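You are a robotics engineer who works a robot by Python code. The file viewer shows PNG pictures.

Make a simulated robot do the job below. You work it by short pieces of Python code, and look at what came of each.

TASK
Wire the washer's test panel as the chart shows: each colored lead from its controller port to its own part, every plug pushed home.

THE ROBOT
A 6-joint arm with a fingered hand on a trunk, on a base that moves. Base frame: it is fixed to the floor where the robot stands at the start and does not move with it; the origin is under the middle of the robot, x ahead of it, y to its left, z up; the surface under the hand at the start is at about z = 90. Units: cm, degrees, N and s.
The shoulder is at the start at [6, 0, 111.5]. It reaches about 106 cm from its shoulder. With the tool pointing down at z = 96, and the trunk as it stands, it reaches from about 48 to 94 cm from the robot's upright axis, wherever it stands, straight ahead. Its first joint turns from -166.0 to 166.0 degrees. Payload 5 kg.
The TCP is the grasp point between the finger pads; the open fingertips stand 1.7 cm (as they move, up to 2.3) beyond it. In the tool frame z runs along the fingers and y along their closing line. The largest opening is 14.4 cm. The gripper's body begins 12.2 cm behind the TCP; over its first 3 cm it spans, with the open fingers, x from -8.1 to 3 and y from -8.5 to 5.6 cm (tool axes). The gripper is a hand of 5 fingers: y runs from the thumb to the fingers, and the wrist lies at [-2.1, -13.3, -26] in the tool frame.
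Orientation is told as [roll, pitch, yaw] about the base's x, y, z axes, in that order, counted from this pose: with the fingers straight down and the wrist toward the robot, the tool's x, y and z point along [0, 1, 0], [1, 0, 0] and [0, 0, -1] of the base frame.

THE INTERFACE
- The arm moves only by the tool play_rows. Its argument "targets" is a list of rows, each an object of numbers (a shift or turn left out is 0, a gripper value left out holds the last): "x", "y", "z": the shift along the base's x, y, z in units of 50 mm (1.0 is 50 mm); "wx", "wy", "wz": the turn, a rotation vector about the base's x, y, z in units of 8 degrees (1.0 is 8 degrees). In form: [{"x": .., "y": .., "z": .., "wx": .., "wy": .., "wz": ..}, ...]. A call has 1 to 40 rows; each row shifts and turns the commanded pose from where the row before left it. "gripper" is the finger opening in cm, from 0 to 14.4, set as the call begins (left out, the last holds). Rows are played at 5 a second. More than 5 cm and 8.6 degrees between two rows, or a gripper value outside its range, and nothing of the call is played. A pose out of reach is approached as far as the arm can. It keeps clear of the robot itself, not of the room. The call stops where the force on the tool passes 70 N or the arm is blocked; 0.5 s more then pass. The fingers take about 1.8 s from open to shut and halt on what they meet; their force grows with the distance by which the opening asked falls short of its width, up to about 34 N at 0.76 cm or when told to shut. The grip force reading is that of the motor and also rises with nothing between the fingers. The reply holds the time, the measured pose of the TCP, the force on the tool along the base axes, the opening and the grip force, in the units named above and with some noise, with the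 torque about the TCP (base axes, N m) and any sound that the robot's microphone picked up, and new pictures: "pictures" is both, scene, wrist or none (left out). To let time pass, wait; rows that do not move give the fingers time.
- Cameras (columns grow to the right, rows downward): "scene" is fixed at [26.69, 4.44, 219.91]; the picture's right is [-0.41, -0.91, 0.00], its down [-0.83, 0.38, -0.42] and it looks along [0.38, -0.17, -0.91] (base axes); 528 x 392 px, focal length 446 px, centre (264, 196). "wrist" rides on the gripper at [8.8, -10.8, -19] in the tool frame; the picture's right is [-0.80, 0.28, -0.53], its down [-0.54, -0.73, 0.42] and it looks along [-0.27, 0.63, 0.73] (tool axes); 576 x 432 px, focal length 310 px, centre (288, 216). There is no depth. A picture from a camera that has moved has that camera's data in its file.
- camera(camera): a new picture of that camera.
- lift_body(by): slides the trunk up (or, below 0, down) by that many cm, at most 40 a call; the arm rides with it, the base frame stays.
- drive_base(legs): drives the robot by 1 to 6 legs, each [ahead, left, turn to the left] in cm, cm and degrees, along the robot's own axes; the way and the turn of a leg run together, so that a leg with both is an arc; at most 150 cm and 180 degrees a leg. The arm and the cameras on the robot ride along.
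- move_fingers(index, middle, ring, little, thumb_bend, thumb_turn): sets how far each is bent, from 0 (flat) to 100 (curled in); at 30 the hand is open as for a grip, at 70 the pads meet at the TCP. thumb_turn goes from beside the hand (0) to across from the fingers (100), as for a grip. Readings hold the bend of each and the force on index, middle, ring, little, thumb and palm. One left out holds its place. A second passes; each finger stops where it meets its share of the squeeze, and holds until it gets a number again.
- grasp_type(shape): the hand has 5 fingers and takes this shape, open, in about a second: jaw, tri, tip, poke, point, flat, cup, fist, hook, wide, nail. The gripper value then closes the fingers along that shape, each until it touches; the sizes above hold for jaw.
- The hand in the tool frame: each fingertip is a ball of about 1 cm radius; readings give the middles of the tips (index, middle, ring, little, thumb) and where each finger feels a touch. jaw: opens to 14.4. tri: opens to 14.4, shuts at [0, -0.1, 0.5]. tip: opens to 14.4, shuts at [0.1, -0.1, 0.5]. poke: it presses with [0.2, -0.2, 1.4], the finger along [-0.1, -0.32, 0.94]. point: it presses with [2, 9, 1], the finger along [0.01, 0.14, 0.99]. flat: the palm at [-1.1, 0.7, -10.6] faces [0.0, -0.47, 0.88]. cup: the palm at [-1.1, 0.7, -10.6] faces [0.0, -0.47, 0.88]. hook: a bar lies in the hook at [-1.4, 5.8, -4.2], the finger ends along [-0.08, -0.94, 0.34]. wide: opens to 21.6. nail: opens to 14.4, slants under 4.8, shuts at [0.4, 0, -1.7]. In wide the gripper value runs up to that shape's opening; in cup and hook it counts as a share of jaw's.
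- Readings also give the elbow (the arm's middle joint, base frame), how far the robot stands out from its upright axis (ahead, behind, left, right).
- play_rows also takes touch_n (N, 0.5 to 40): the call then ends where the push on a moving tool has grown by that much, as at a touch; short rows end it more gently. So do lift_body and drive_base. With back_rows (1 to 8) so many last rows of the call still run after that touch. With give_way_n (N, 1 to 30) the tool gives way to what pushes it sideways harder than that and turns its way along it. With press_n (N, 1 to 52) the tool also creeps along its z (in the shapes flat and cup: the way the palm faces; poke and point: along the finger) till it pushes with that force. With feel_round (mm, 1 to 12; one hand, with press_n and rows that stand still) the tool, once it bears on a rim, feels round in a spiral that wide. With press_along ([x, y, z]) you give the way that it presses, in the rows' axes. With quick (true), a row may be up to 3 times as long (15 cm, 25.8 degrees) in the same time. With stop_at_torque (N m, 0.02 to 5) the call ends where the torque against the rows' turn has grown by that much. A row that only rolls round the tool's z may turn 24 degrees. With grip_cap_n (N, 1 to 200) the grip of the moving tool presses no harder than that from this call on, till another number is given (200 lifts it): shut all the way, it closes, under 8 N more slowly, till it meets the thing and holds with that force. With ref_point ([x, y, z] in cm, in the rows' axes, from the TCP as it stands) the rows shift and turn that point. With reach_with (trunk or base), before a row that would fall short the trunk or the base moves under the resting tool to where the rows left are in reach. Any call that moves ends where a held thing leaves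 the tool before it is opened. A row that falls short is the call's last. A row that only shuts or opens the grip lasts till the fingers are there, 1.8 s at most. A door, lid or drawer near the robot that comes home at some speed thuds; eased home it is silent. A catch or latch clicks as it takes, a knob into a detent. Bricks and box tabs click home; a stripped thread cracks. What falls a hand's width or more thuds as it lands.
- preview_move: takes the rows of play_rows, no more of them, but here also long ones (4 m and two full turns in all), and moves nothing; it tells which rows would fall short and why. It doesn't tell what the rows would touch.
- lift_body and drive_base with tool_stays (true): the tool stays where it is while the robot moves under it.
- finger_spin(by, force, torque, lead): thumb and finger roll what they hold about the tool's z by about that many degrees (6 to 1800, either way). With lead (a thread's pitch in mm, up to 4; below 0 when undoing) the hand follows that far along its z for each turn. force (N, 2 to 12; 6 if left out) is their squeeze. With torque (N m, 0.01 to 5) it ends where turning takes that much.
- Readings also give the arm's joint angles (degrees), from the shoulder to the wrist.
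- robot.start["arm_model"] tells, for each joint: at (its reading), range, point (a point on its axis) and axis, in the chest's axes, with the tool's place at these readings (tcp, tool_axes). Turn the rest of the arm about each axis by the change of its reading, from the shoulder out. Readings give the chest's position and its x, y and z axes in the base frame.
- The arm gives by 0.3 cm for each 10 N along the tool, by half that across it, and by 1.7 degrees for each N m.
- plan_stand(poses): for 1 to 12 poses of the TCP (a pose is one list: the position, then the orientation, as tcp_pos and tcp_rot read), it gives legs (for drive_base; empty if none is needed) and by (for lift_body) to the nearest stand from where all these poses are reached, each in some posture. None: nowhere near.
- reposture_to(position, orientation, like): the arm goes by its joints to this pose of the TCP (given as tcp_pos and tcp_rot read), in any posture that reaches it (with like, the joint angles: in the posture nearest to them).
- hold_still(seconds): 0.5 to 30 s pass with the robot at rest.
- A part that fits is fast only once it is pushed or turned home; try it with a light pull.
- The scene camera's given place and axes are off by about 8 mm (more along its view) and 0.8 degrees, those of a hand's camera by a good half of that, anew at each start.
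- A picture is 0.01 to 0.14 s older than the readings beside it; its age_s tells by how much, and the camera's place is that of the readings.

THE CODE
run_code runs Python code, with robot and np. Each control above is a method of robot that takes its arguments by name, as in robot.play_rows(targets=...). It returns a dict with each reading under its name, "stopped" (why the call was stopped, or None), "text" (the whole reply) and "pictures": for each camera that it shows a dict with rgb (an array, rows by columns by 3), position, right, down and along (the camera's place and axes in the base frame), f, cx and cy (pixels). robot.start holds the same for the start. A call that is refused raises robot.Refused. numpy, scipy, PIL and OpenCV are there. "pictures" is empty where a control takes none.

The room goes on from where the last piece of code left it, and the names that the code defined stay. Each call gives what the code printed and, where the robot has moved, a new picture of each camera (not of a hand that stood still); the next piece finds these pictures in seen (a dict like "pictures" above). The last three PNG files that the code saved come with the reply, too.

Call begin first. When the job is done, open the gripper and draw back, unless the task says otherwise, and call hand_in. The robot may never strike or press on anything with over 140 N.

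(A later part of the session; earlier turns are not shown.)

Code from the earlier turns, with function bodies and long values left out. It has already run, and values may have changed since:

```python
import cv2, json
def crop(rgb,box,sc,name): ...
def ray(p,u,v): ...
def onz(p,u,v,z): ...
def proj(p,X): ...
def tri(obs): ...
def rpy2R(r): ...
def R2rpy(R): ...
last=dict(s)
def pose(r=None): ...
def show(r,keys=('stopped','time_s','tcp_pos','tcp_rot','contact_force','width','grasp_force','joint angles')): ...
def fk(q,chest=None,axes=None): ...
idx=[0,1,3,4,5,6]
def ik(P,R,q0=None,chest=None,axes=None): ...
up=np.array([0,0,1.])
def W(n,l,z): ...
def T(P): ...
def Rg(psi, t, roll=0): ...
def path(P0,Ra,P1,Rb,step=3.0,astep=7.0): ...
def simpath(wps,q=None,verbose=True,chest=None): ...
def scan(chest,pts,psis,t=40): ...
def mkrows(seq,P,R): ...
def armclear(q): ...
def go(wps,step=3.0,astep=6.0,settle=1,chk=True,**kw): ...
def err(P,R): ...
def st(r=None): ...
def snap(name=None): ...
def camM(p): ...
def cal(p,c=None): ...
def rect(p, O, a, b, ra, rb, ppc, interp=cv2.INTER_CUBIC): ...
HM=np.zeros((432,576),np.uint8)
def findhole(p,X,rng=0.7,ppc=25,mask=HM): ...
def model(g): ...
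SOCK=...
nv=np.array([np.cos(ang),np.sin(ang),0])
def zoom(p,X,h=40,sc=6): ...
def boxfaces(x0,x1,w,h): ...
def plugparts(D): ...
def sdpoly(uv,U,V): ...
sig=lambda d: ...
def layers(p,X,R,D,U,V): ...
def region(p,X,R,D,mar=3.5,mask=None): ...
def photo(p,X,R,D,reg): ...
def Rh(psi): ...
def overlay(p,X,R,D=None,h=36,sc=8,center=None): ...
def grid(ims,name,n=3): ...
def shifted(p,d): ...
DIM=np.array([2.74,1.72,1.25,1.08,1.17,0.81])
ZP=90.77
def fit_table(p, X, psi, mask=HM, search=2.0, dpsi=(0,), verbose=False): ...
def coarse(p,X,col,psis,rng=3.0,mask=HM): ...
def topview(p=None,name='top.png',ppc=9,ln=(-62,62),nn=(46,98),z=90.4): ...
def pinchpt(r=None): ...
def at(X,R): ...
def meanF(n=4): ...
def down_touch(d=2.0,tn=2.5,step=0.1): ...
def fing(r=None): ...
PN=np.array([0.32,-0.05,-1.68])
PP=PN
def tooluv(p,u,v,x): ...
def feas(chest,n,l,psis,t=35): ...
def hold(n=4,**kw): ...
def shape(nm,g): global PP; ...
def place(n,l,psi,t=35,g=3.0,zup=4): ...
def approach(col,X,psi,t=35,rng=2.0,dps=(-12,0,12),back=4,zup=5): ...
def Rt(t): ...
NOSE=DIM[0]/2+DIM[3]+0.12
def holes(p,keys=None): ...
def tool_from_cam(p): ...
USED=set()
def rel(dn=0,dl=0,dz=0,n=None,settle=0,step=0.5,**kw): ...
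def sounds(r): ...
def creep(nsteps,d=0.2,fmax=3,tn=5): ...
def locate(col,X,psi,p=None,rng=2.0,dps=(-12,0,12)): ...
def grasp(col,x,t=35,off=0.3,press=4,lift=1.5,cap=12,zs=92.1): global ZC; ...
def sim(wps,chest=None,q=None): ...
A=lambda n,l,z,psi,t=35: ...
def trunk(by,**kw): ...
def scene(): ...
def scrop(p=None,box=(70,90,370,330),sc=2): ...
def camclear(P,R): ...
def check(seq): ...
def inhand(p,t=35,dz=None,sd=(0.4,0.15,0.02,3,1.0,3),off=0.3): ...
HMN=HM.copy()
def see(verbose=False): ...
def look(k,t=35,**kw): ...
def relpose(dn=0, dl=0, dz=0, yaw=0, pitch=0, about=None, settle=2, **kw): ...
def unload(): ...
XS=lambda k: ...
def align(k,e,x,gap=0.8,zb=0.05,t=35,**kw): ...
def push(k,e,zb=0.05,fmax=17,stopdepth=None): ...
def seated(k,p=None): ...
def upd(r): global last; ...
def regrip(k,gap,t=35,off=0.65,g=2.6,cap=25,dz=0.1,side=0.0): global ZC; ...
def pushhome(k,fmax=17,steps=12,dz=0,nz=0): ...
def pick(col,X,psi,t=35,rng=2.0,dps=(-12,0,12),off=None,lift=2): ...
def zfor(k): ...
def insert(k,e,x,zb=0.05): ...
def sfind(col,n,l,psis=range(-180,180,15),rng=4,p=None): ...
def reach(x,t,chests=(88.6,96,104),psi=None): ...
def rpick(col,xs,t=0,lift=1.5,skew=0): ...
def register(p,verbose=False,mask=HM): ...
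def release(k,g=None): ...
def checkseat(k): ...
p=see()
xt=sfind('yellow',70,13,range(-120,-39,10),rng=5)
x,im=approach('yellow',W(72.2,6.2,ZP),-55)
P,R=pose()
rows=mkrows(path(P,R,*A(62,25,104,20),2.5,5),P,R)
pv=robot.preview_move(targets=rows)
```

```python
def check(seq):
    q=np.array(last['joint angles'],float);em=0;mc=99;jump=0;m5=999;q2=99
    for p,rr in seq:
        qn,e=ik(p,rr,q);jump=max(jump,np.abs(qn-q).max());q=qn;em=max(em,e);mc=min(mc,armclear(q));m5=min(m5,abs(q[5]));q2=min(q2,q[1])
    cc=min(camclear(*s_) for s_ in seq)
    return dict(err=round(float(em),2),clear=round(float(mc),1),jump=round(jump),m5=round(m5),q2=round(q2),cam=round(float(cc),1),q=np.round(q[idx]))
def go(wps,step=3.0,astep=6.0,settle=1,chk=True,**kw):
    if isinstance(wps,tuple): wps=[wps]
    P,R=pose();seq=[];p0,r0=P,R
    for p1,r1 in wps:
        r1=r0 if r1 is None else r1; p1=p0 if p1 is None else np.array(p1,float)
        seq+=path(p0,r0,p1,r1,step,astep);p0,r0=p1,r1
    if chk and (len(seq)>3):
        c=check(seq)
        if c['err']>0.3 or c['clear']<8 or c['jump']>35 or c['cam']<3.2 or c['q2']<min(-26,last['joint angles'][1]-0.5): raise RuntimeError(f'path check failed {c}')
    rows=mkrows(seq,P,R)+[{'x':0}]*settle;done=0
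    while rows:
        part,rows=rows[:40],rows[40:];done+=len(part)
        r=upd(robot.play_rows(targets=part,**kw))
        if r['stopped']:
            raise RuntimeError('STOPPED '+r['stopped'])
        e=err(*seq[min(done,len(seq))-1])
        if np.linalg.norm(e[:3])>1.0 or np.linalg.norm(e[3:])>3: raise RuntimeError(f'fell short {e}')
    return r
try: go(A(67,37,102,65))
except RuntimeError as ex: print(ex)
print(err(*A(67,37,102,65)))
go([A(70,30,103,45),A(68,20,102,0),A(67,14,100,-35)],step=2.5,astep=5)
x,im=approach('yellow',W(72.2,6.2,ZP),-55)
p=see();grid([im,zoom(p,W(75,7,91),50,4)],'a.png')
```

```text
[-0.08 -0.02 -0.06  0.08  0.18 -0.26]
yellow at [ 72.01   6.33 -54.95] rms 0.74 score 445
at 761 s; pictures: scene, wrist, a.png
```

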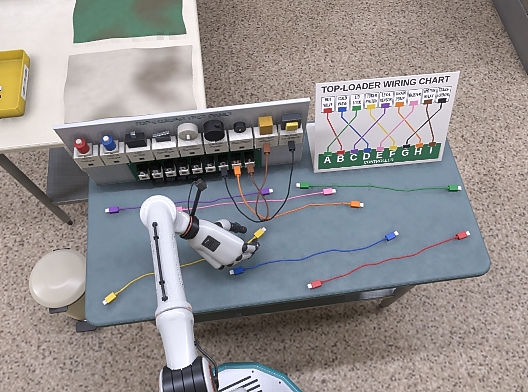

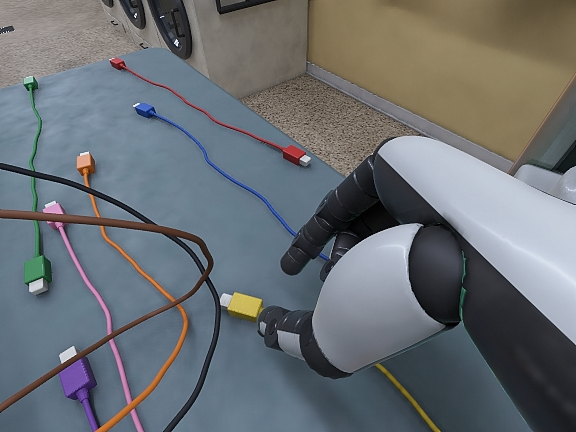

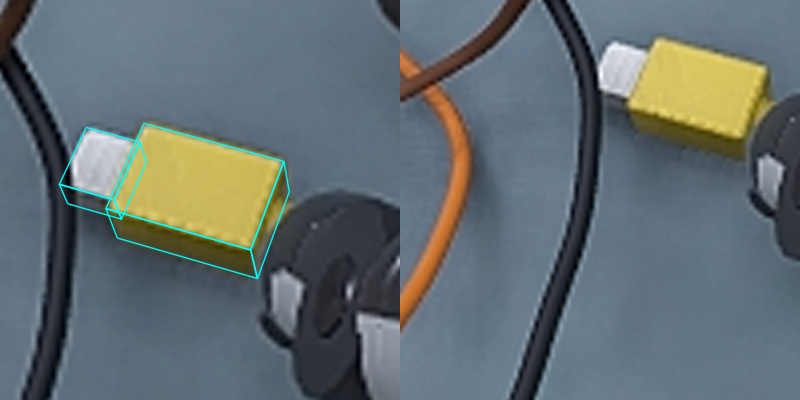

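```python
h=Rh(x[2])[:,0];R=Rg(x[2],35);Xg=W(x[0],x[1],0)-0.5*h
go(at(Xg-3.5*h+up*92.0,R),step=.8,touch_n=5)
go(at(Xg+up*92.0,R),step=.6,settle=2,touch_n=4);print(err(*at(Xg+up*92.0,R)))
down_touch(1.2,3);print(pinchpt()[2])
p=see();ims=[zoom(p,pinchpt(),50,4)]
hold(8,gripper=0,grip_cap_n=12,press_n=5,press_along=[0,0,-1]);ZC=pinchpt()[2];print(ZC);fing()
p0=see();print(inhand(p0,dz=ZP-ZC)[0]);ims.append(zoom(p0,pinchpt(),50,4))
rel(0,0,0.8,settle=1);fing()
go([A(68,11,92.5,-50),A(68,15,96,-35)],step=1.0,astep=4);fing()
zt=zfor('F')
go([A(74,20,99,-10),A(80,18.6,zt,0),A(85,18.6,zt,0)],step=1.5,astep=4,settle=3);st();fing()
p,x,e,im=look('F');grid(ims+[im[25:425,25:425]],'a.png')
```

```text
[-0.12  0.19 -0.03  0.   -0.   -0.11]
91.3025846171892
91.27319304866538
w 1.46 gf 12.3 ff [10.2, 0.0, 0.0, 0.0, 12.9, 0.0] tips [0.07, 1.45, 0.52] [0.11, -1.9, 0.36] touch [[0.09, 0.72, 0.56], None, None, None, [-0.17, -1.16, 0.74]] None
[ 0.54  0.07 -0.5   1.31  0.92 -0.2 ]
w 1.49 gf 5.7 ff [4.3, 0.0, 0.1, 0.0, 4.4, 0.0] tips [0.16, 1.48, 0.49] [-0.16, -1.96, 0.38] touch [[0.15, 0.85, 0.51], None, None, None, [-0.09, -0.96, 0.54]] None
w 1.57 gf 4.9 ff [4.2, 0.1, 0.0, 0.0, 4.2, 0.1] tips [0.13, 1.6, 0.54] [0.11, -1.93, 0.41] touch [[0.13, 0.8, 0.59], None, None, None, [0.04, -0.93, 0.45]] None
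t 779.1 TCP [84.64 18.43 99.61] F [ 0.2  -0.36 -0.17] w 1.75 gf 5.6 q [  7.  12.  90. -70.  71. 110.] stop None
w 1.75 gf 5.6 ff [4.3, 0.0, 0.0, 0.0, 4.5, 0.0] tips [0.08, 1.64, 0.48] [0.11, -1.93, 0.41] touch [[0.1, 0.74, 0.52], None, None, None, [-0.05, -0.96, 0.51]] None
reg 6 [-0.    0.14  0.13]
inhand [ 0.59 -0.03 -0.58 -1.71 -0.41  0.48] | nose-sock [-3.35 -0.18  0.07] | axis [0.57 0.52] | cam-read [ 0.08 -0.09 -0.09] | ff 4.4 4.5
at 780 s; pictures: scene, wrist, a.png
```

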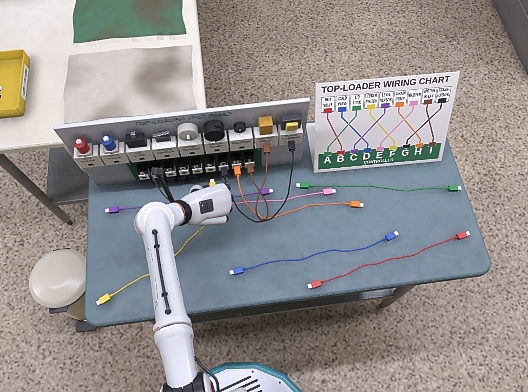

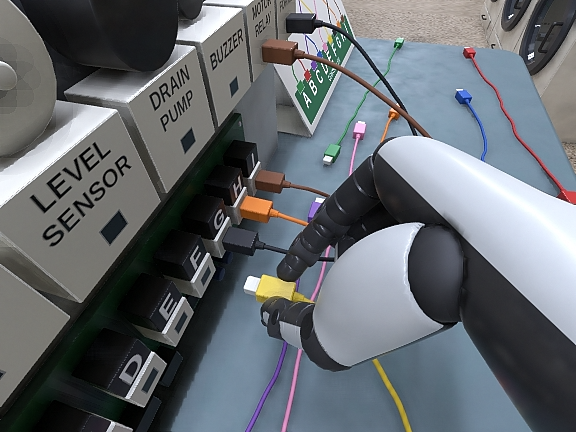

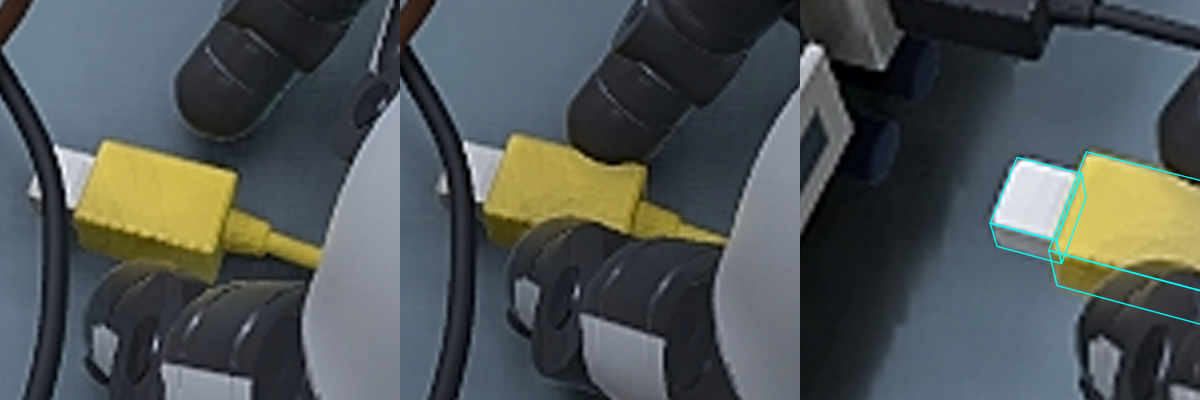

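```python
insert('F',e,x)
go(A(74,14,112,30),gripper=3.0);topview();
```

```text
reg 6 [ 0.07 -0.02  0.05]
inhand [ 0.59 -0.03 -0.58 -2.07 -0.77  0.52] | nose-sock [-0.73  0.02  0.09] | axis [0.6  0.86] | cam-read [-0.07  0.03 -0.01] | ff 4.4 4.3
-0.1:-0.1/0.1/-0.1 | 0.1:-0.1/-0.5/-0.1 | 0.3:0.8/0.4/-0.1 | 0.5:2.3/-0.3/0.1 | 0.7:3.1/-0.3/0.4
-> partial snap False [89.04 18.52 99.15]
w 1.62 gf 12.1 ff [11.0, 0.0, 0.0, 0.0, 10.4, 0.0] tips [0.23, 1.44, 0.51] [0.02, -1.78, 0.44] touch [[0.25, 0.85, 0.54], None, None, None, [-0.03, -1.08, 0.57]] None
   [heard: snap at 792.9]
0.2:5.6/-0.6/1.6 z0.69 | 0.4:7.3/-0.0/2.2 z0.74 | 0.6:10.2/0.2/1.9 z0.72 | 0.8:13.4/0.8/2.6 z0.67 | 1.0:12.8/1.0/3.0 z0.78 | 1.2:11.4/1.0/1.5 z0.72 | 1.4:15.5/1.0/2.6 z0.75
-> home snap True [-1.66  0.01  0.75]
w 1.36 gf 22.5 ff [19.8, 0.0, 0.0, 0.0, 22.3, 0.1] tips [0.16, 1.67, 0.53] [-0.2, -1.73, 0.33] touch [[0.13, 0.95, 0.61], None, None, None, [-0.19, -0.88, 0.33]] None
unloaded [-1.91  1.26  2.5 ] [89.8  18.53 99.1 ]
socket F gap 0.04
at 805 s; pictures: scene, wrist, a.png, top.png
```

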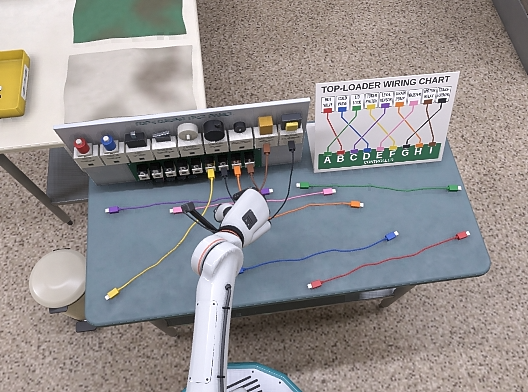

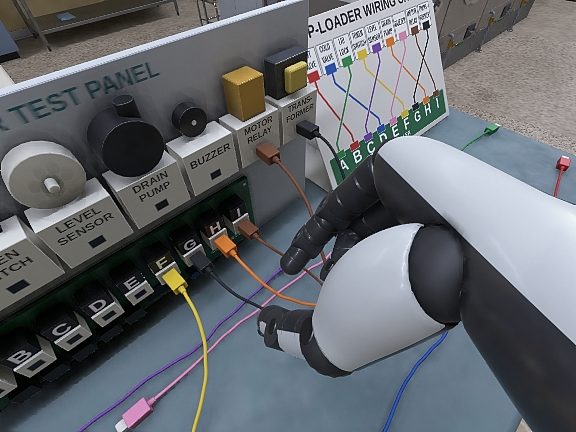

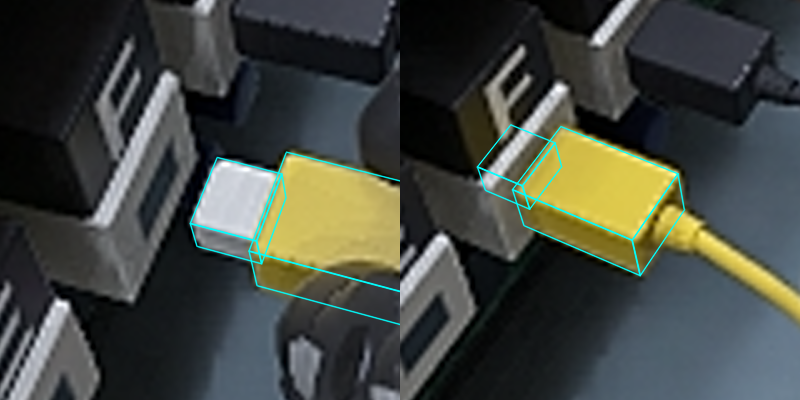

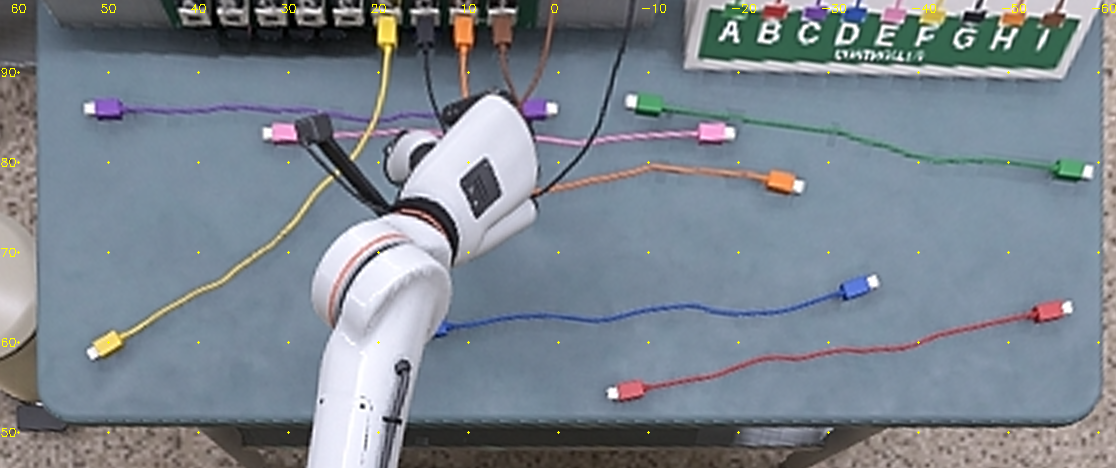

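```python
sim([A(74,28,106,70,20),A(80,36,100,90,-12),A(83,30,91.3,90,-12),A(81,50,93,92,-12)])
go([A(74,28,106,70,20),A(79,36,100,90,-12)],step=2.5,astep=5,gripper=2.5)
p=see();x,rm,sc_,p=locate('pink',W(83,30.2,ZP),90,p);print(x,rm,sc_)
grid([overlay(p,W(x[0],x[1],ZP),Rh(x[2]),h=40,sc=5)],'a.png')
```

```text
[ 74.  28. 106.] q [ 18.  -5.  95. -10.  57.   7.] err 0.0 m5 53 jump 5
[ 80.  36. 100.] q [ -1.  13.  79. -42.  66.   3.] err 0.0 m5 58 jump 4
[83.  30.  91.3] q [  6.  16.  87. -36.  50.   5.] err 0.0 m5 50 jump 3
[81. 50. 93.] q [-14.  24.  74. -49.  66.  17.] err 0.0 m5 52 jump 2
[82.96 30.39 90.84] 0.9119216540441107 239.35901
at 809 s; pictures: scene, wrist, a.png
```

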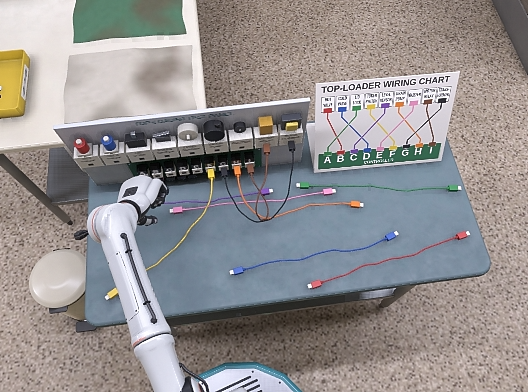

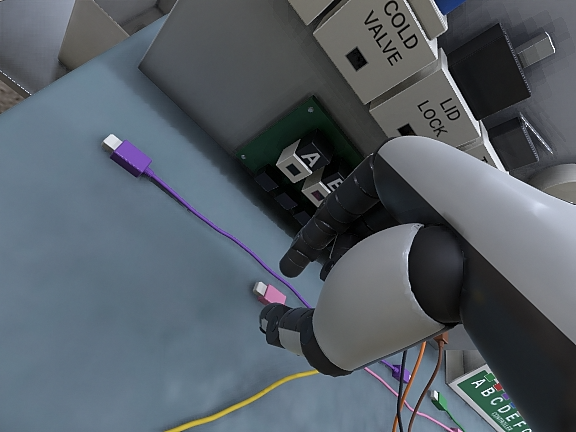

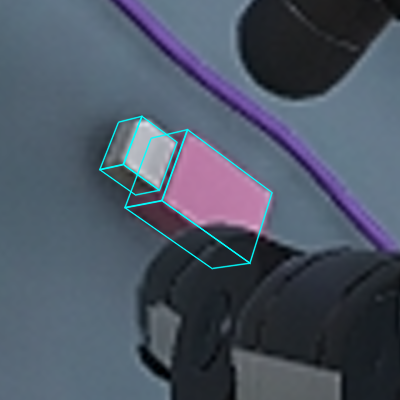

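```python
go(at(W(x[0]-.15,x[1],96),Rg(90,-12)),step=1.5,touch_n=6)
grasp('pink',[x[0]-0.15,x[1],90.5],t=-12,off=0.0,press=4,lift=1.2,cap=12)
go([A(82,40,93,90,-12),A(80,50,93,93,-12)],step=1.2);fing()
place(79.5,50,95,t=-12,g=2.8,zup=6)
go(A(72,44,103,85,35));shape('nail',2.9);topview();
```

```text
touch z 91.31 closed z 91.36 [ 0.02 -0.1 ]
w 1.28 gf 11.6 ff [15.9, 0.0, 0.0, 0.0, 11.6, 0.1] tips [0.09, 1.58, 0.62] [0.02, -1.79, 0.39] touch [[0.16, 1.11, 0.93], None, None, None, [0.01, -1.02, 0.43]] None
w 1.41 gf 5.1 ff [5.4, 0.1, 0.0, 0.0, 5.5, 0.1] tips [0.15, 1.6, 0.6] [0.11, -1.86, 0.35] touch [[0.1, 0.92, 0.59], None, None, None, [0.09, -0.95, 0.4]] None
w 1.41 gf 5.2 ff [5.4, 0.0, 0.0, 0.1, 5.4, 0.1] tips [0.15, 1.6, 0.6] [-0.04, -1.83, 0.43] touch [[0.09, 0.91, 0.6], None, None, None, [-0.05, -0.87, 0.34]] None
placed at [79.51 49.94 91.37] True
at 842 s; pictures: scene, wrist, top.png
```

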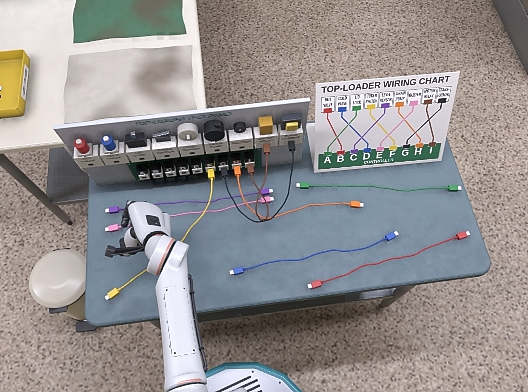

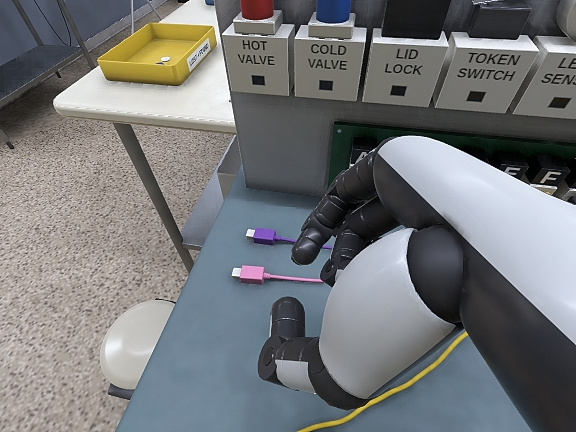

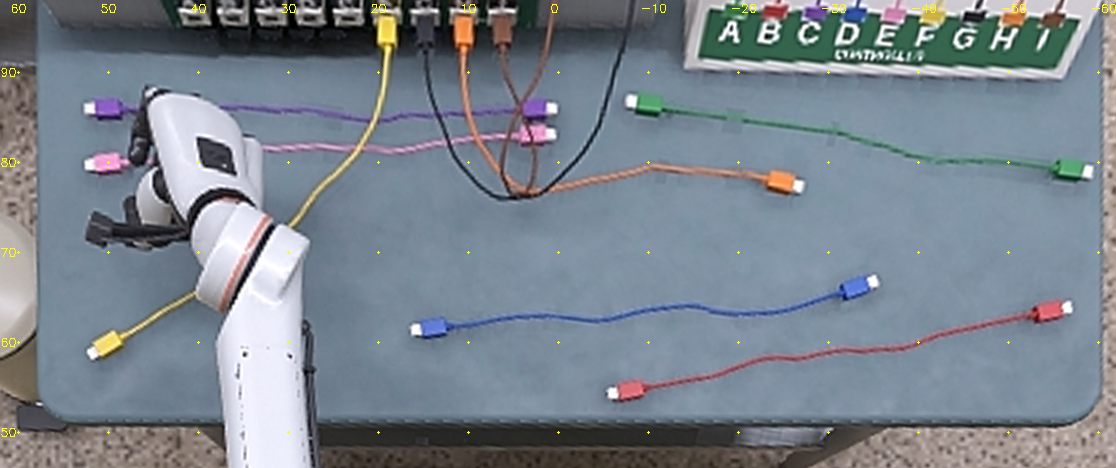

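```python
x,im=pick('pink',W(79.7,50,ZP),94)
cz=last['chest position'][2];print(cz)
go([A(81,56,98,92),A(81.5,62,104,90)],step=1.2);ims=[scrop(box=(60,130,300,310))]
trunk(13);fing();ims.append(scrop(box=(60,130,300,310)))
go(A(80,56,120,90),step=1.2);trunk(117.5-last['chest position'][2]);
go(A(78,48,140,90),step=1.0,settle=3);fing();st();ims.append(scrop(box=(60,130,300,310)))
grid(ims,'a.png')
```

```text
pink at [79.44 49.87 95.96] rms 0.49 score 334
touch z 91.25 closed z 91.14 [-0.16 -0.12]
w 1.3 gf 21.8 ff [18.3, 0.0, 0.0, 0.0, 19.6, 0.1] tips [0.54, 1.5, -1.63] [0.26, -1.93, -1.95] touch [[0.2, 0.83, -1.35], None, None, None, [0.07, -1.16, -1.36]] None
w 1.07 gf 10.0 ff [7.5, 0.0, 0.0, 0.1, 7.5, 0.0] tips [0.43, 1.38, -1.59] [0.46, -1.9, -1.86] touch [[0.01, 0.68, -1.0], None, None, None, [-0.04, -1.1, -1.05]] None
on table [ 0.67  0.11 -0.35  0.76  0.22  3.05]
90.55
w 1.07 gf 9.9 ff [8.4, 0.1, 0.0, 0.1, 8.4, 0.0] tips [0.43, 1.38, -1.59] [0.27, -1.94, -1.83] touch [[0.03, 0.75, -0.99], None, None, None, [-0.14, -1.06, -1.02]] None
w 1.07 gf 9.7 ff [8.4, 0.0, 0.0, 0.0, 8.5, 0.0] tips [0.43, 1.38, -1.59] [0.27, -1.94, -1.83] touch [[-0.06, 0.67, -0.82], None, None, None, [-0.09, -1.03, -1.03]] None
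t 870.0 TCP [ 78.02  48.86 138.6 ] F [ 0.    0.03 -0.66] w 1.07 gf 9.7 q [ 6.  8. 78. 10. 60. -3.] stop None
at 871 s; pictures: scene, wrist, a.png
```

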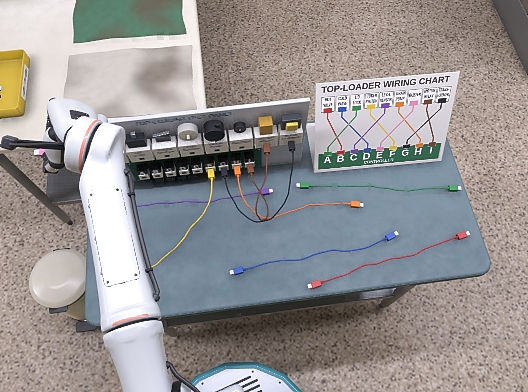

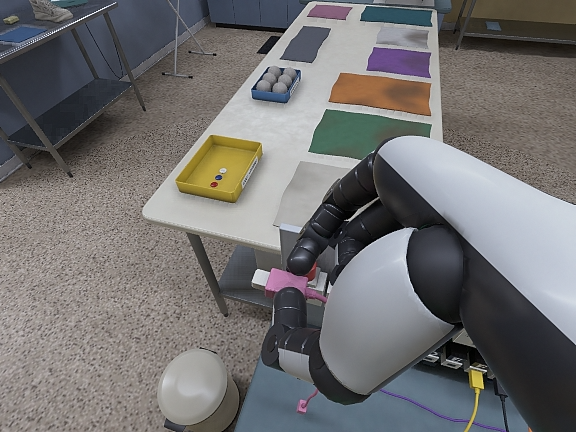

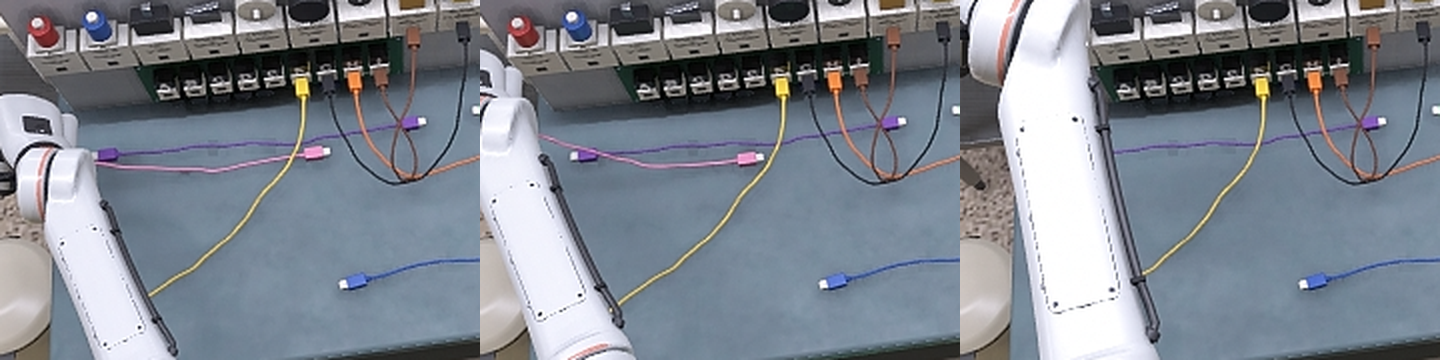

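```python
go([A(70,36,140,55),A(66,27,140,10),A(63.5,25,140,-18)],step=1.0,astep=2.5,settle=3);fing();st()
upd(robot.hold_still(seconds=6))
ims=[scrop(box=(100,130,340,330))]
go(A(64.5,24.5,136.5,-20),step=.7)
go([A(70,21.5,135,-22),A(80,15.5,133,-25)],step=1.0);ims.append(scrop(box=(100,130,340,330)))
trunk(-5);go(A(84,12,126,-25),step=1);ims.append(scrop(box=(100,130,340,330)));fing()
grid(ims,'a.png')
```

```text
w 0.99 gf 9.4 ff [8.4, 0.1, 0.0, 0.1, 8.6, 0.0] tips [0.43, 1.38, -1.59] [0.27, -1.94, -1.83] touch [[-0.1, 0.69, -0.79], None, None, None, [-0.01, -1.08, -0.79]] None
t 886.0 TCP [ 64.21  24.47 138.47] F [-0.25  0.23 -0.61] w 0.99 gf 9.4 q [-12.  -6.  94. -91. 121. 102.] stop None
w 0.98 gf 10.1 ff [8.0, 0.1, 0.0, 0.1, 8.2, 0.1] tips [0.41, 1.41, -1.52] [0.45, -1.93, -1.83] touch [[0.04, 0.74, -0.76], None, None, None, [-0.1, -1.11, -0.74]] None
at 905 s; pictures: scene, wrist, a.png
```

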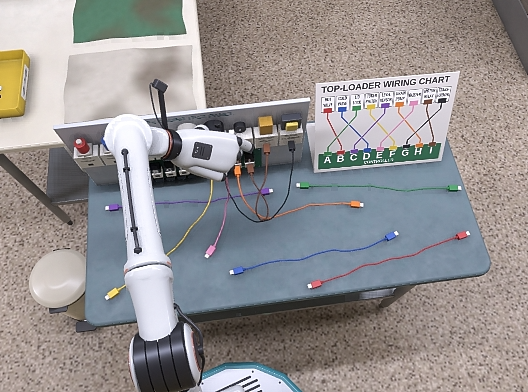

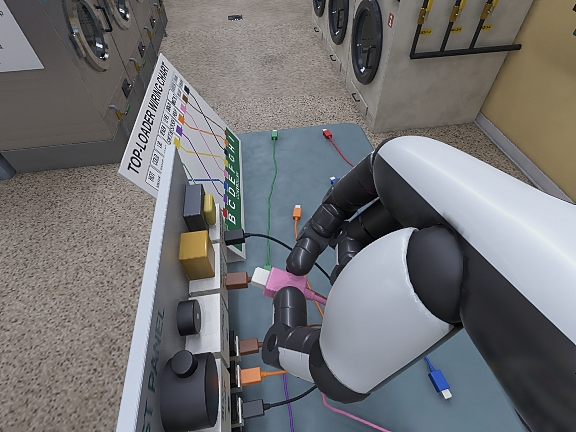

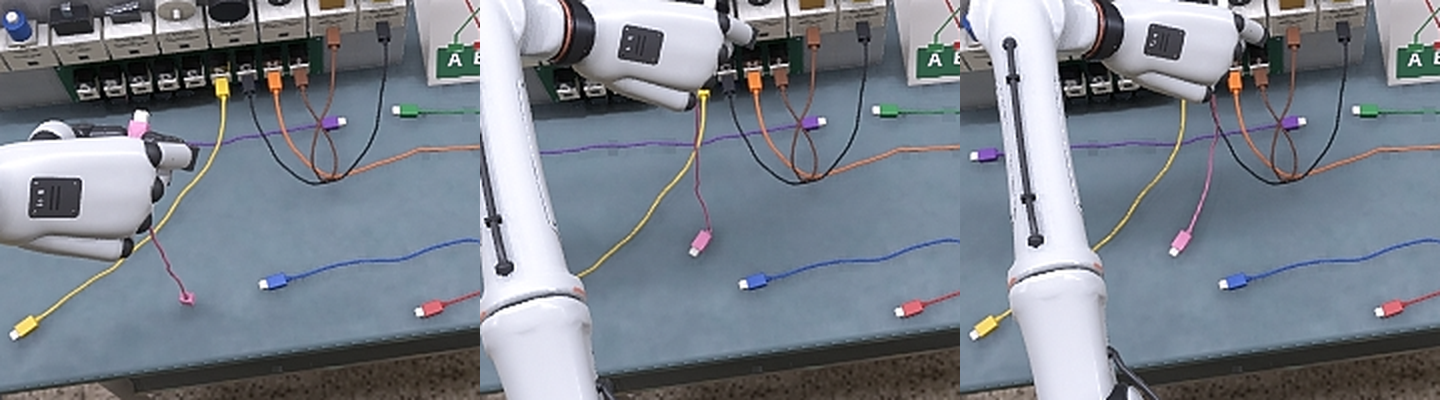

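```python
go(A(83,10,126,-10),step=1,astep=3);trunk(-16);go(A(84.5,8.6,109.9,0),step=1,astep=3,settle=3);fing();st()
p,x,e,im=look(7);ims=[im]
x2,X2,R2=inhand(p,sd=(0.4,0.05,0.4,4,15,4));print(x2,T(X2+R2[:,0]*NOSE-SOCK[7]));ims.append(overlay(p,X2,R2,h=45,sc=5))
ims.append(zoom(p,X2,28,8)[:448,:448].copy());ims[2]=cv2.resize(ims[2],(450,450))
grid(ims,'a.png')
```

```text
w 1.03 gf 9.8 ff [8.4, 0.0, 0.0, 0.0, 8.7, 0.0] tips [0.51, 1.45, -1.65] [0.37, -1.92, -1.87] touch [[-0.08, 0.68, -0.89], None, None, None, [-0.19, -1.11, -0.8]] None
t 910.8 TCP [ 85.33   8.61 108.48] F [ 0.34 -0.18 -0.21] w 1.03 gf 9.8 q [ 18.  12.  86. -63.  66. 100.] stop None
reg 2 [-0.03  0.02  0.04]
inhand [ 0.67  0.49 -0.44 -1.09 -1.72 -3.1 ] | nose-sock [-3.77  0.42  0.1 ] | axis [-3.2   1.67] | cam-read [-0.07  0.02 -0.07] | ff 8.3 8.6
[  0.91   0.11  -1.17  -3.42 -13.08   2.41] [-3.6   0.28 -0.12]
at 911 s; pictures: scene, wrist, a.png
```

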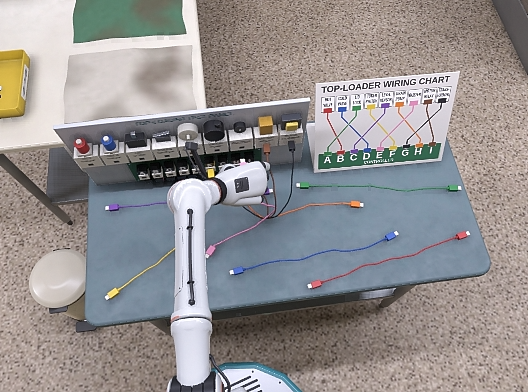

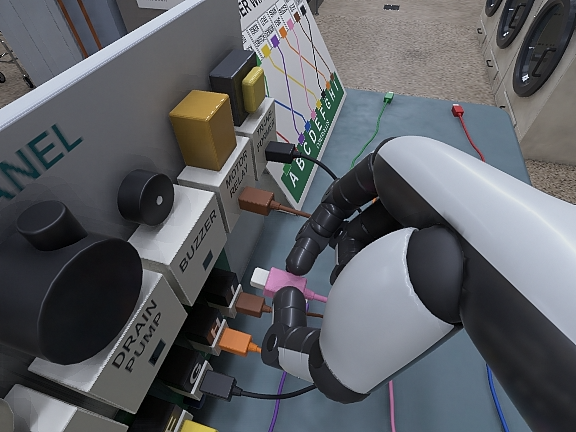

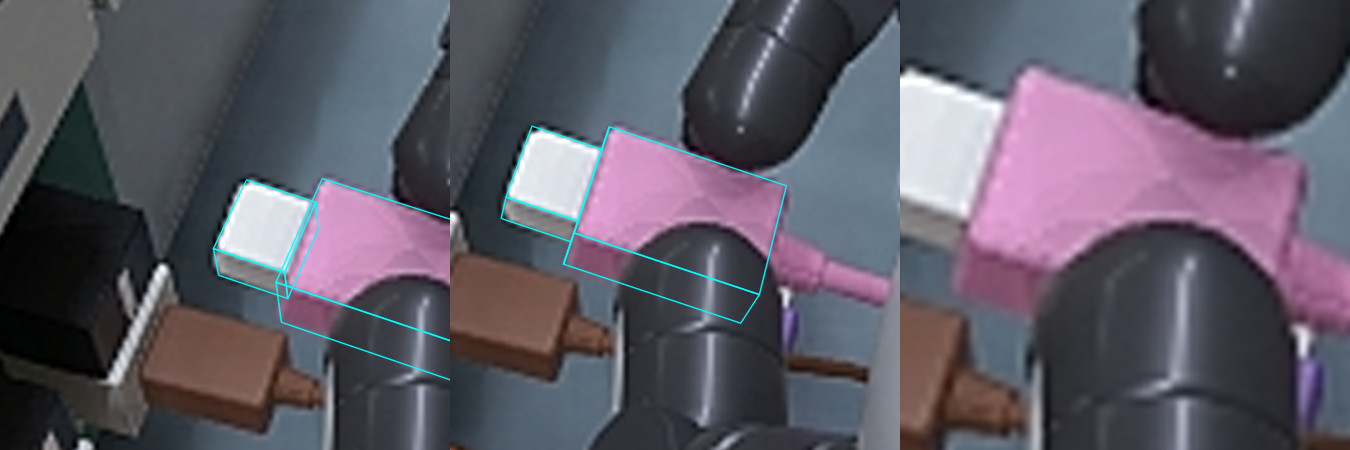

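```python
go([A(70,6,109,-10),A(68,-6,102,-35),A(71,-15,95,-55)],step=1.2,astep=3);fing()
go(A(71,-15,92.6,-55),step=.6);down_touch(1.6,2.5);print(T(pinchpt()));fing()
hold(5,gripper=2.9);rel(0,0,4,step=1)
x,im=approach('pink',W(71.5,-15.7,ZP),-58,rng=3,dps=(-24,-12,0,12,24));grid([im],'a.png');topview();
```

```text
w 1.03 gf 9.7 ff [7.7, 0.0, 0.0, 0.0, 7.7, 0.1] tips [0.42, 1.38, -1.54] [0.37, -1.92, -1.87] touch [[-0.08, 0.67, -0.78], None, None, None, [-0.06, -1.14, -0.69]] None
[ 70.95 -15.01  92.04]
w 0.96 gf 12.9 ff [11.5, 0.0, 0.0, 0.1, 11.3, 0.1] tips [0.45, 1.37, -1.53] [0.37, -1.92, -1.87] touch [[-0.09, 0.74, -0.88], None, None, None, [-0.08, -1.06, -0.73]] stopped in row 9: the force on the tool changed by as much as was asked; the commanded pose now lies on the row's line, as far along as the tool got
pink at [ 71.66 -15.75 -51.86] rms 0.54 score 509
at 928 s; pictures: scene, wrist, a.png, top.png
```

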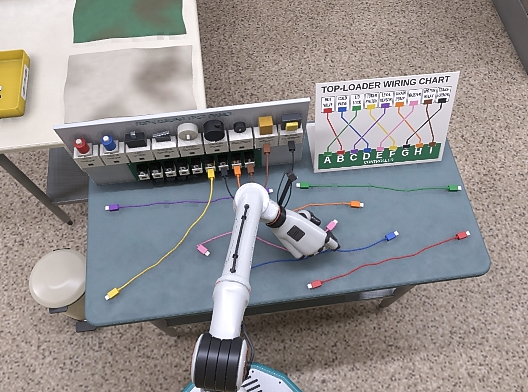

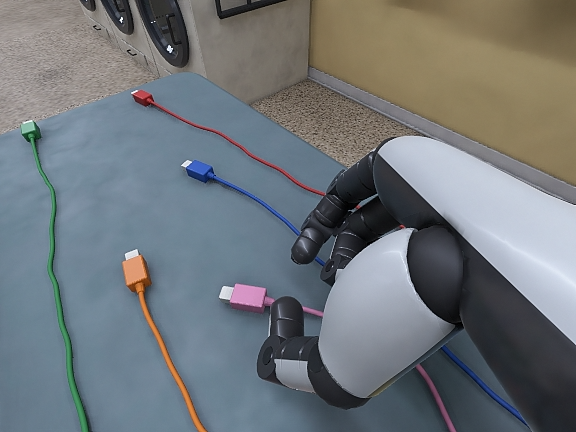

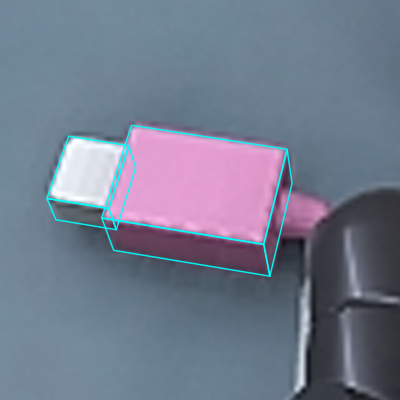

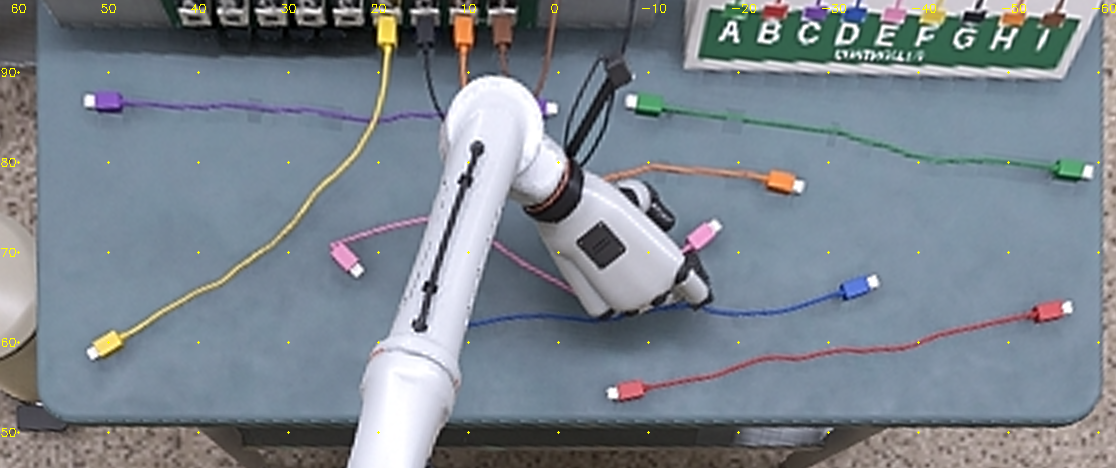

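```python
def gripok():
    tc=last.get('touch');tp=last['fingertips']
    d=[tc[i][2]-tp[i][2] for i in (0,4)] if tc and tc[0] and tc[4] else [9,9]
    return max(d)<0.45,np.round(d,2)
p0=grasp('pink',x,cap=20,press=6,lift=2,off=0.55);print(inhand(p0,dz=ZP-ZC)[0],gripok())
assert gripok()[0]
zt=zfor(7)
go([A(69,-12,100,-40),A(68,0,109,-15),A(74,8.6,zt+1,0),A(85,8.6,zt,0)],step=1.5,astep=4,settle=3);st();print(gripok())
p,x,e,im=look(7);grid([im],'a.png')
```

```text
touch z 91.25 closed z 91.1 [ 0.05 -0.01]
w 1.2 gf 20.4 ff [20.4, 0.0, 0.0, 0.0, 21.4, 0.0] tips [0.51, 1.44, -1.53] [0.33, -1.92, -1.75] touch [[0.09, 0.66, -1.19], None, None, None, [0.04, -1.26, -1.42]] None
w 1.13 gf 20.4 ff [18.3, 0.0, 0.0, 0.0, 18.3, 0.0] tips [0.38, 1.4, -1.63] [0.33, -1.92, -1.75] touch [[0.15, 0.74, -1.28], None, None, None, [0.17, -1.02, -1.56]] None
[ 0.56  0.23 -0.33  1.33  0.28  2.77] (True, array([0.35, 0.19]))
t 946.3 TCP [ 85.78   8.58 108.55] F [ 0.45 -0.05 -0.04] w 1.12 gf 20.3 q [ 18.  13.  85. -63.  66.  99.] stop None
(True, array([0.35, 0.28]))
reg 2 [-0.07  0.13 -0.09]
inhand [ 0.59  0.19 -0.41  0.23 -0.25  2.21] | nose-sock [-3.34  0.42  0.17] | axis [2.59 0.16] | cam-read [-0.03  0.07 -0.05] | ff 18.2 18.3
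at 947 s; pictures: scene, wrist, a.png
```

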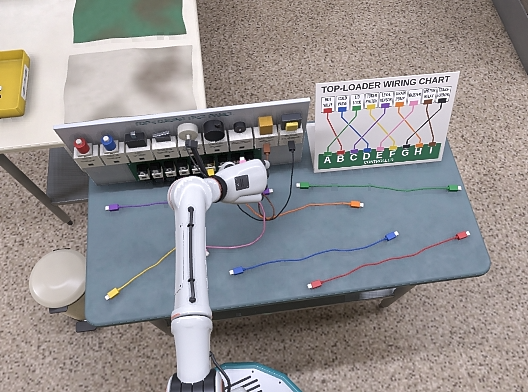

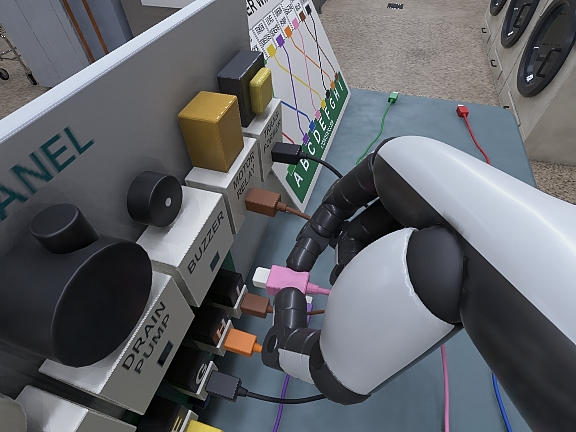

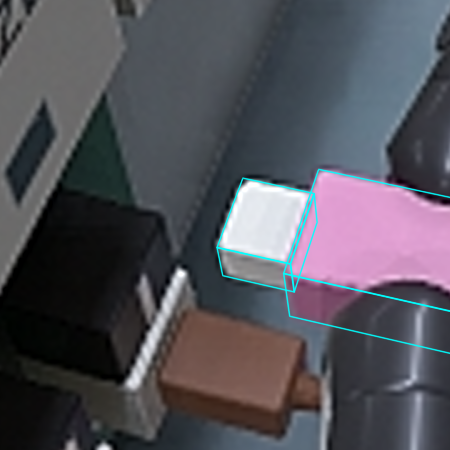

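```python
insert(7,e,x,zb=0.1)
go([A(72,12,118,15),A(72,38,110,50)],gripper=3.0);topview();
```

```text
reg 2 [-0.1  -0.04  0.09]
inhand [ 0.58  0.19 -0.4   0.18 -0.33  2.41] | nose-sock [-0.8  -0.06  0.02] | axis [0.48 0.08] | cam-read [-0.05  0.08  0.04] | ff 18.2 18.1
-0.1:-0.1/0.2/-0.6 | 0.1:-0.2/-0.1/-0.2 | 0.3:1.3/-0.1/0.5 | 0.5:3.4/-0.6/-0.8 | 0.7:3.8/-0.3/-0.6
-> partial snap False [ 88.99   8.34 110.11]
w 1.12 gf 20.0 ff [18.4, 0.0, 0.0, 0.1, 18.3, 0.1] tips [0.38, 1.4, -1.63] [0.17, -1.89, -1.82] touch [[0.2, 0.69, -1.18], None, None, None, [0.05, -1.13, -1.55]] None
0.2:5.1/-0.9/0.0 z0.68 | 0.4:8.6/-1.6/0.3 z0.54 | 0.6:10.9/-1.0/0.3 z0.55 | 0.8:14.1/-0.3/-0.1 z0.74 | 1.0:16.5/0.7/-0.8 z0.71 | 1.2:15.8/1.0/-0.3 z0.68 | 1.4:17.0/0.9/-0.1 z0.72 | 1.6:15.5/1.2/0.8 z0.78 | 1.8:16.2/1.7/0.0 z0.72 | 2.0:18.9/2.3/0.2 z0.71
-> force snap False [-1.07 -0.2   0.71]
w 1.12 gf 21.8 ff [24.5, 0.0, 0.0, 0.0, 23.3, 0.0] tips [0.38, 1.4, -1.63] [-0.08, -1.95, -1.9] touch [[0.36, 0.7, -1.02], None, None, None, [-0.27, -1.15, -1.31]] None
at 968 s; pictures: scene, wrist, a.png, top.png
```

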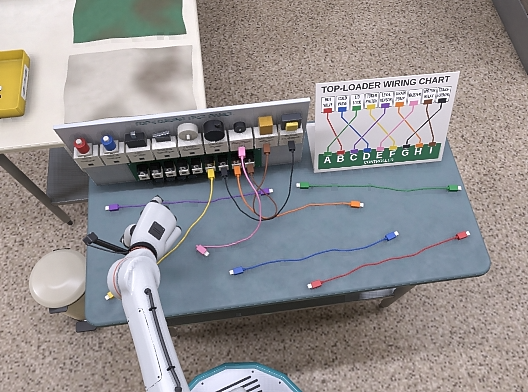

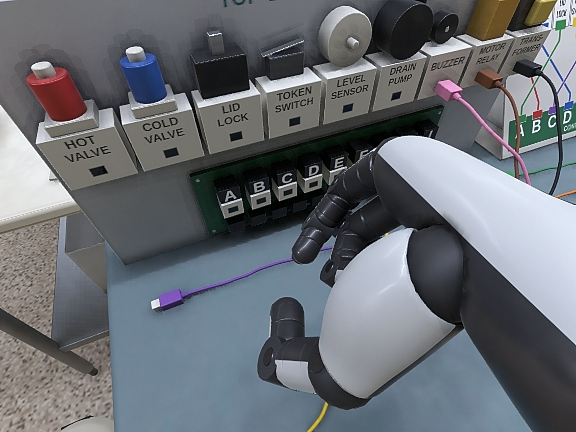

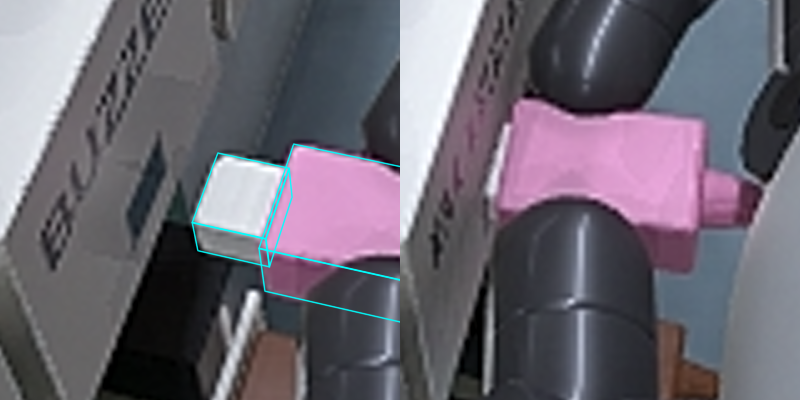

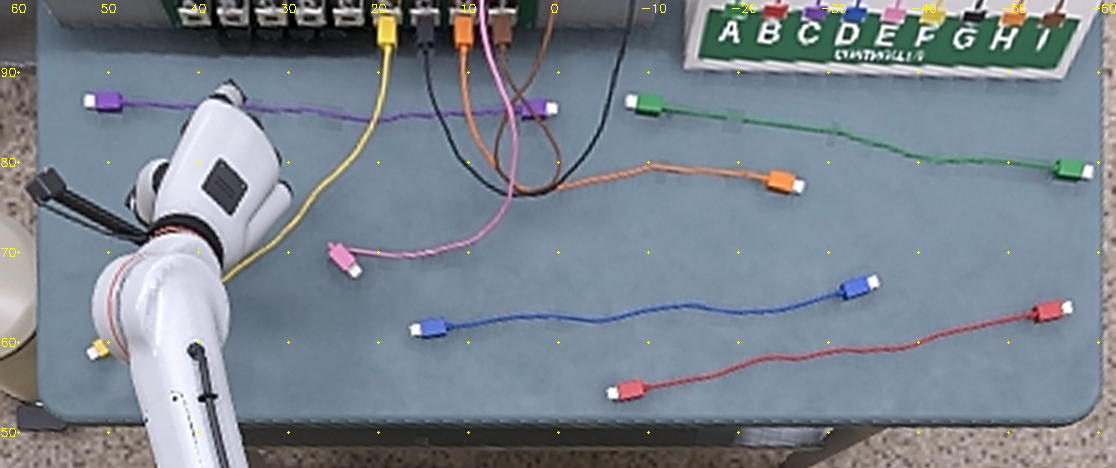

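```python
shape('tip',2.6);USED.add(7)
def seated(k,p=None,ret=False):
    p=p or see();X0=XS(k)
    m=(HMN if PP is PN else HM).copy();D=DIM*[1,1,1,0.01,1,1]
    rg=region(p,X0-nv*.3,Rh(0),D,4,m)
    ds=np.arange(-1.0,0.3,0.04);c=[(photo(p,X0+nv*d,Rh(0),D,rg)**2).sum() for d in ds];d=ds[np.argmin(c)]
    print('socket',k,'gap',round(-d,2));im=overlay(p,X0,Rh(0),h=40,sc=5)
    return (im,-d) if ret else im
go([A(76,20,116,20),A(83,12.6,115,10)],settle=2)
im,gap=seated(7,ret=True);grid([im],'a.png')
```

```text
socket 7 gap 0.24
at 976 s; pictures: scene, wrist, a.png
```

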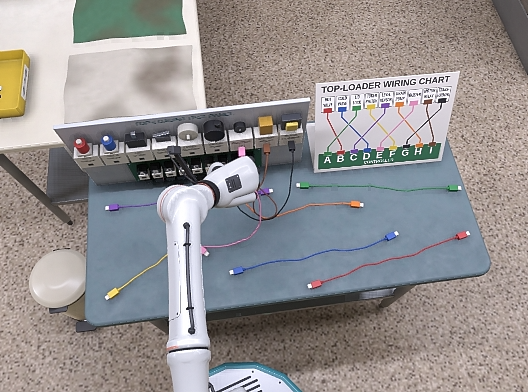

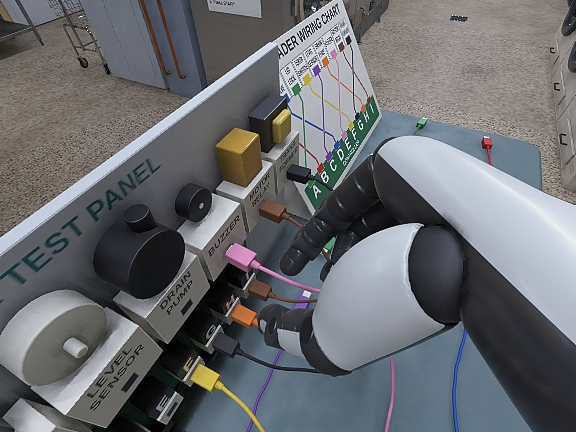

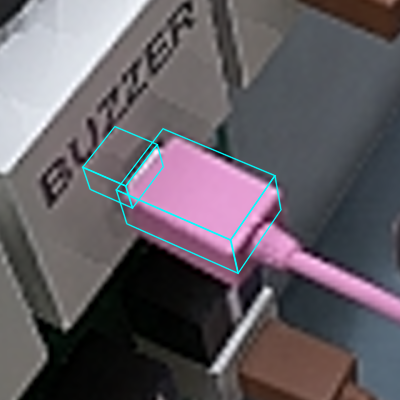

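```python
regrip(7,0.3,cap=32,dz=0.05)
out=pushhome(7,fmax=21)
if out in('home','force'):
    release(7);grid([checkseat(7)],'a.png')
```

```text
reg 1 [ 0.02 -0.04  0.01]
regrip at [-2.4  -0.11  0.17] [-0.03 -0.2   0.23] None
w 2.4 gf 0.0 ff [0.0, 0.1, 0.1, 0.0, 0.0, 0.1] tips [0.13, 2.44, 0.69] [-0.01, -2.42, 0.44] touch None None
closed F [-0.22 -0.53  0.12]
w 0.96 gf 32.4 ff [31.3, 0.0, 0.1, 0.0, 30.5, 0.0] tips [0.14, 1.41, 0.56] [0.01, -1.82, 0.33] touch [[0.17, 0.71, 0.58], None, None, None, [0.06, -1.09, 0.35]] None
   [heard: snap at 987.5]
0.2:3.4/-0.7/0.1 z0.30 | 0.4:7.1/-1.0/0.1 z0.34 | 0.6:10.3/-0.7/0.0 z0.11 | 0.8:11.4/-0.6/-0.1 z0.22 | 1.0:16.9/0.7/0.3 z0.21
-> home snap True [-2.1  -0.09  0.21]
w 0.94 gf 32.2 ff [31.3, 0.0, 0.0, 0.1, 32.6, 0.1] tips [0.14, 1.41, 0.56] [-0.18, -1.8, 0.47] touch [[0.02, 0.73, 0.61], None, None, None, [-0.11, -1.05, 0.43]] None
unloaded [-2.18  0.77 -0.26] [ 89.38   8.54 109.71]
socket 7 gap -0.0
at 998 s; pictures: scene, wrist, a.png
```

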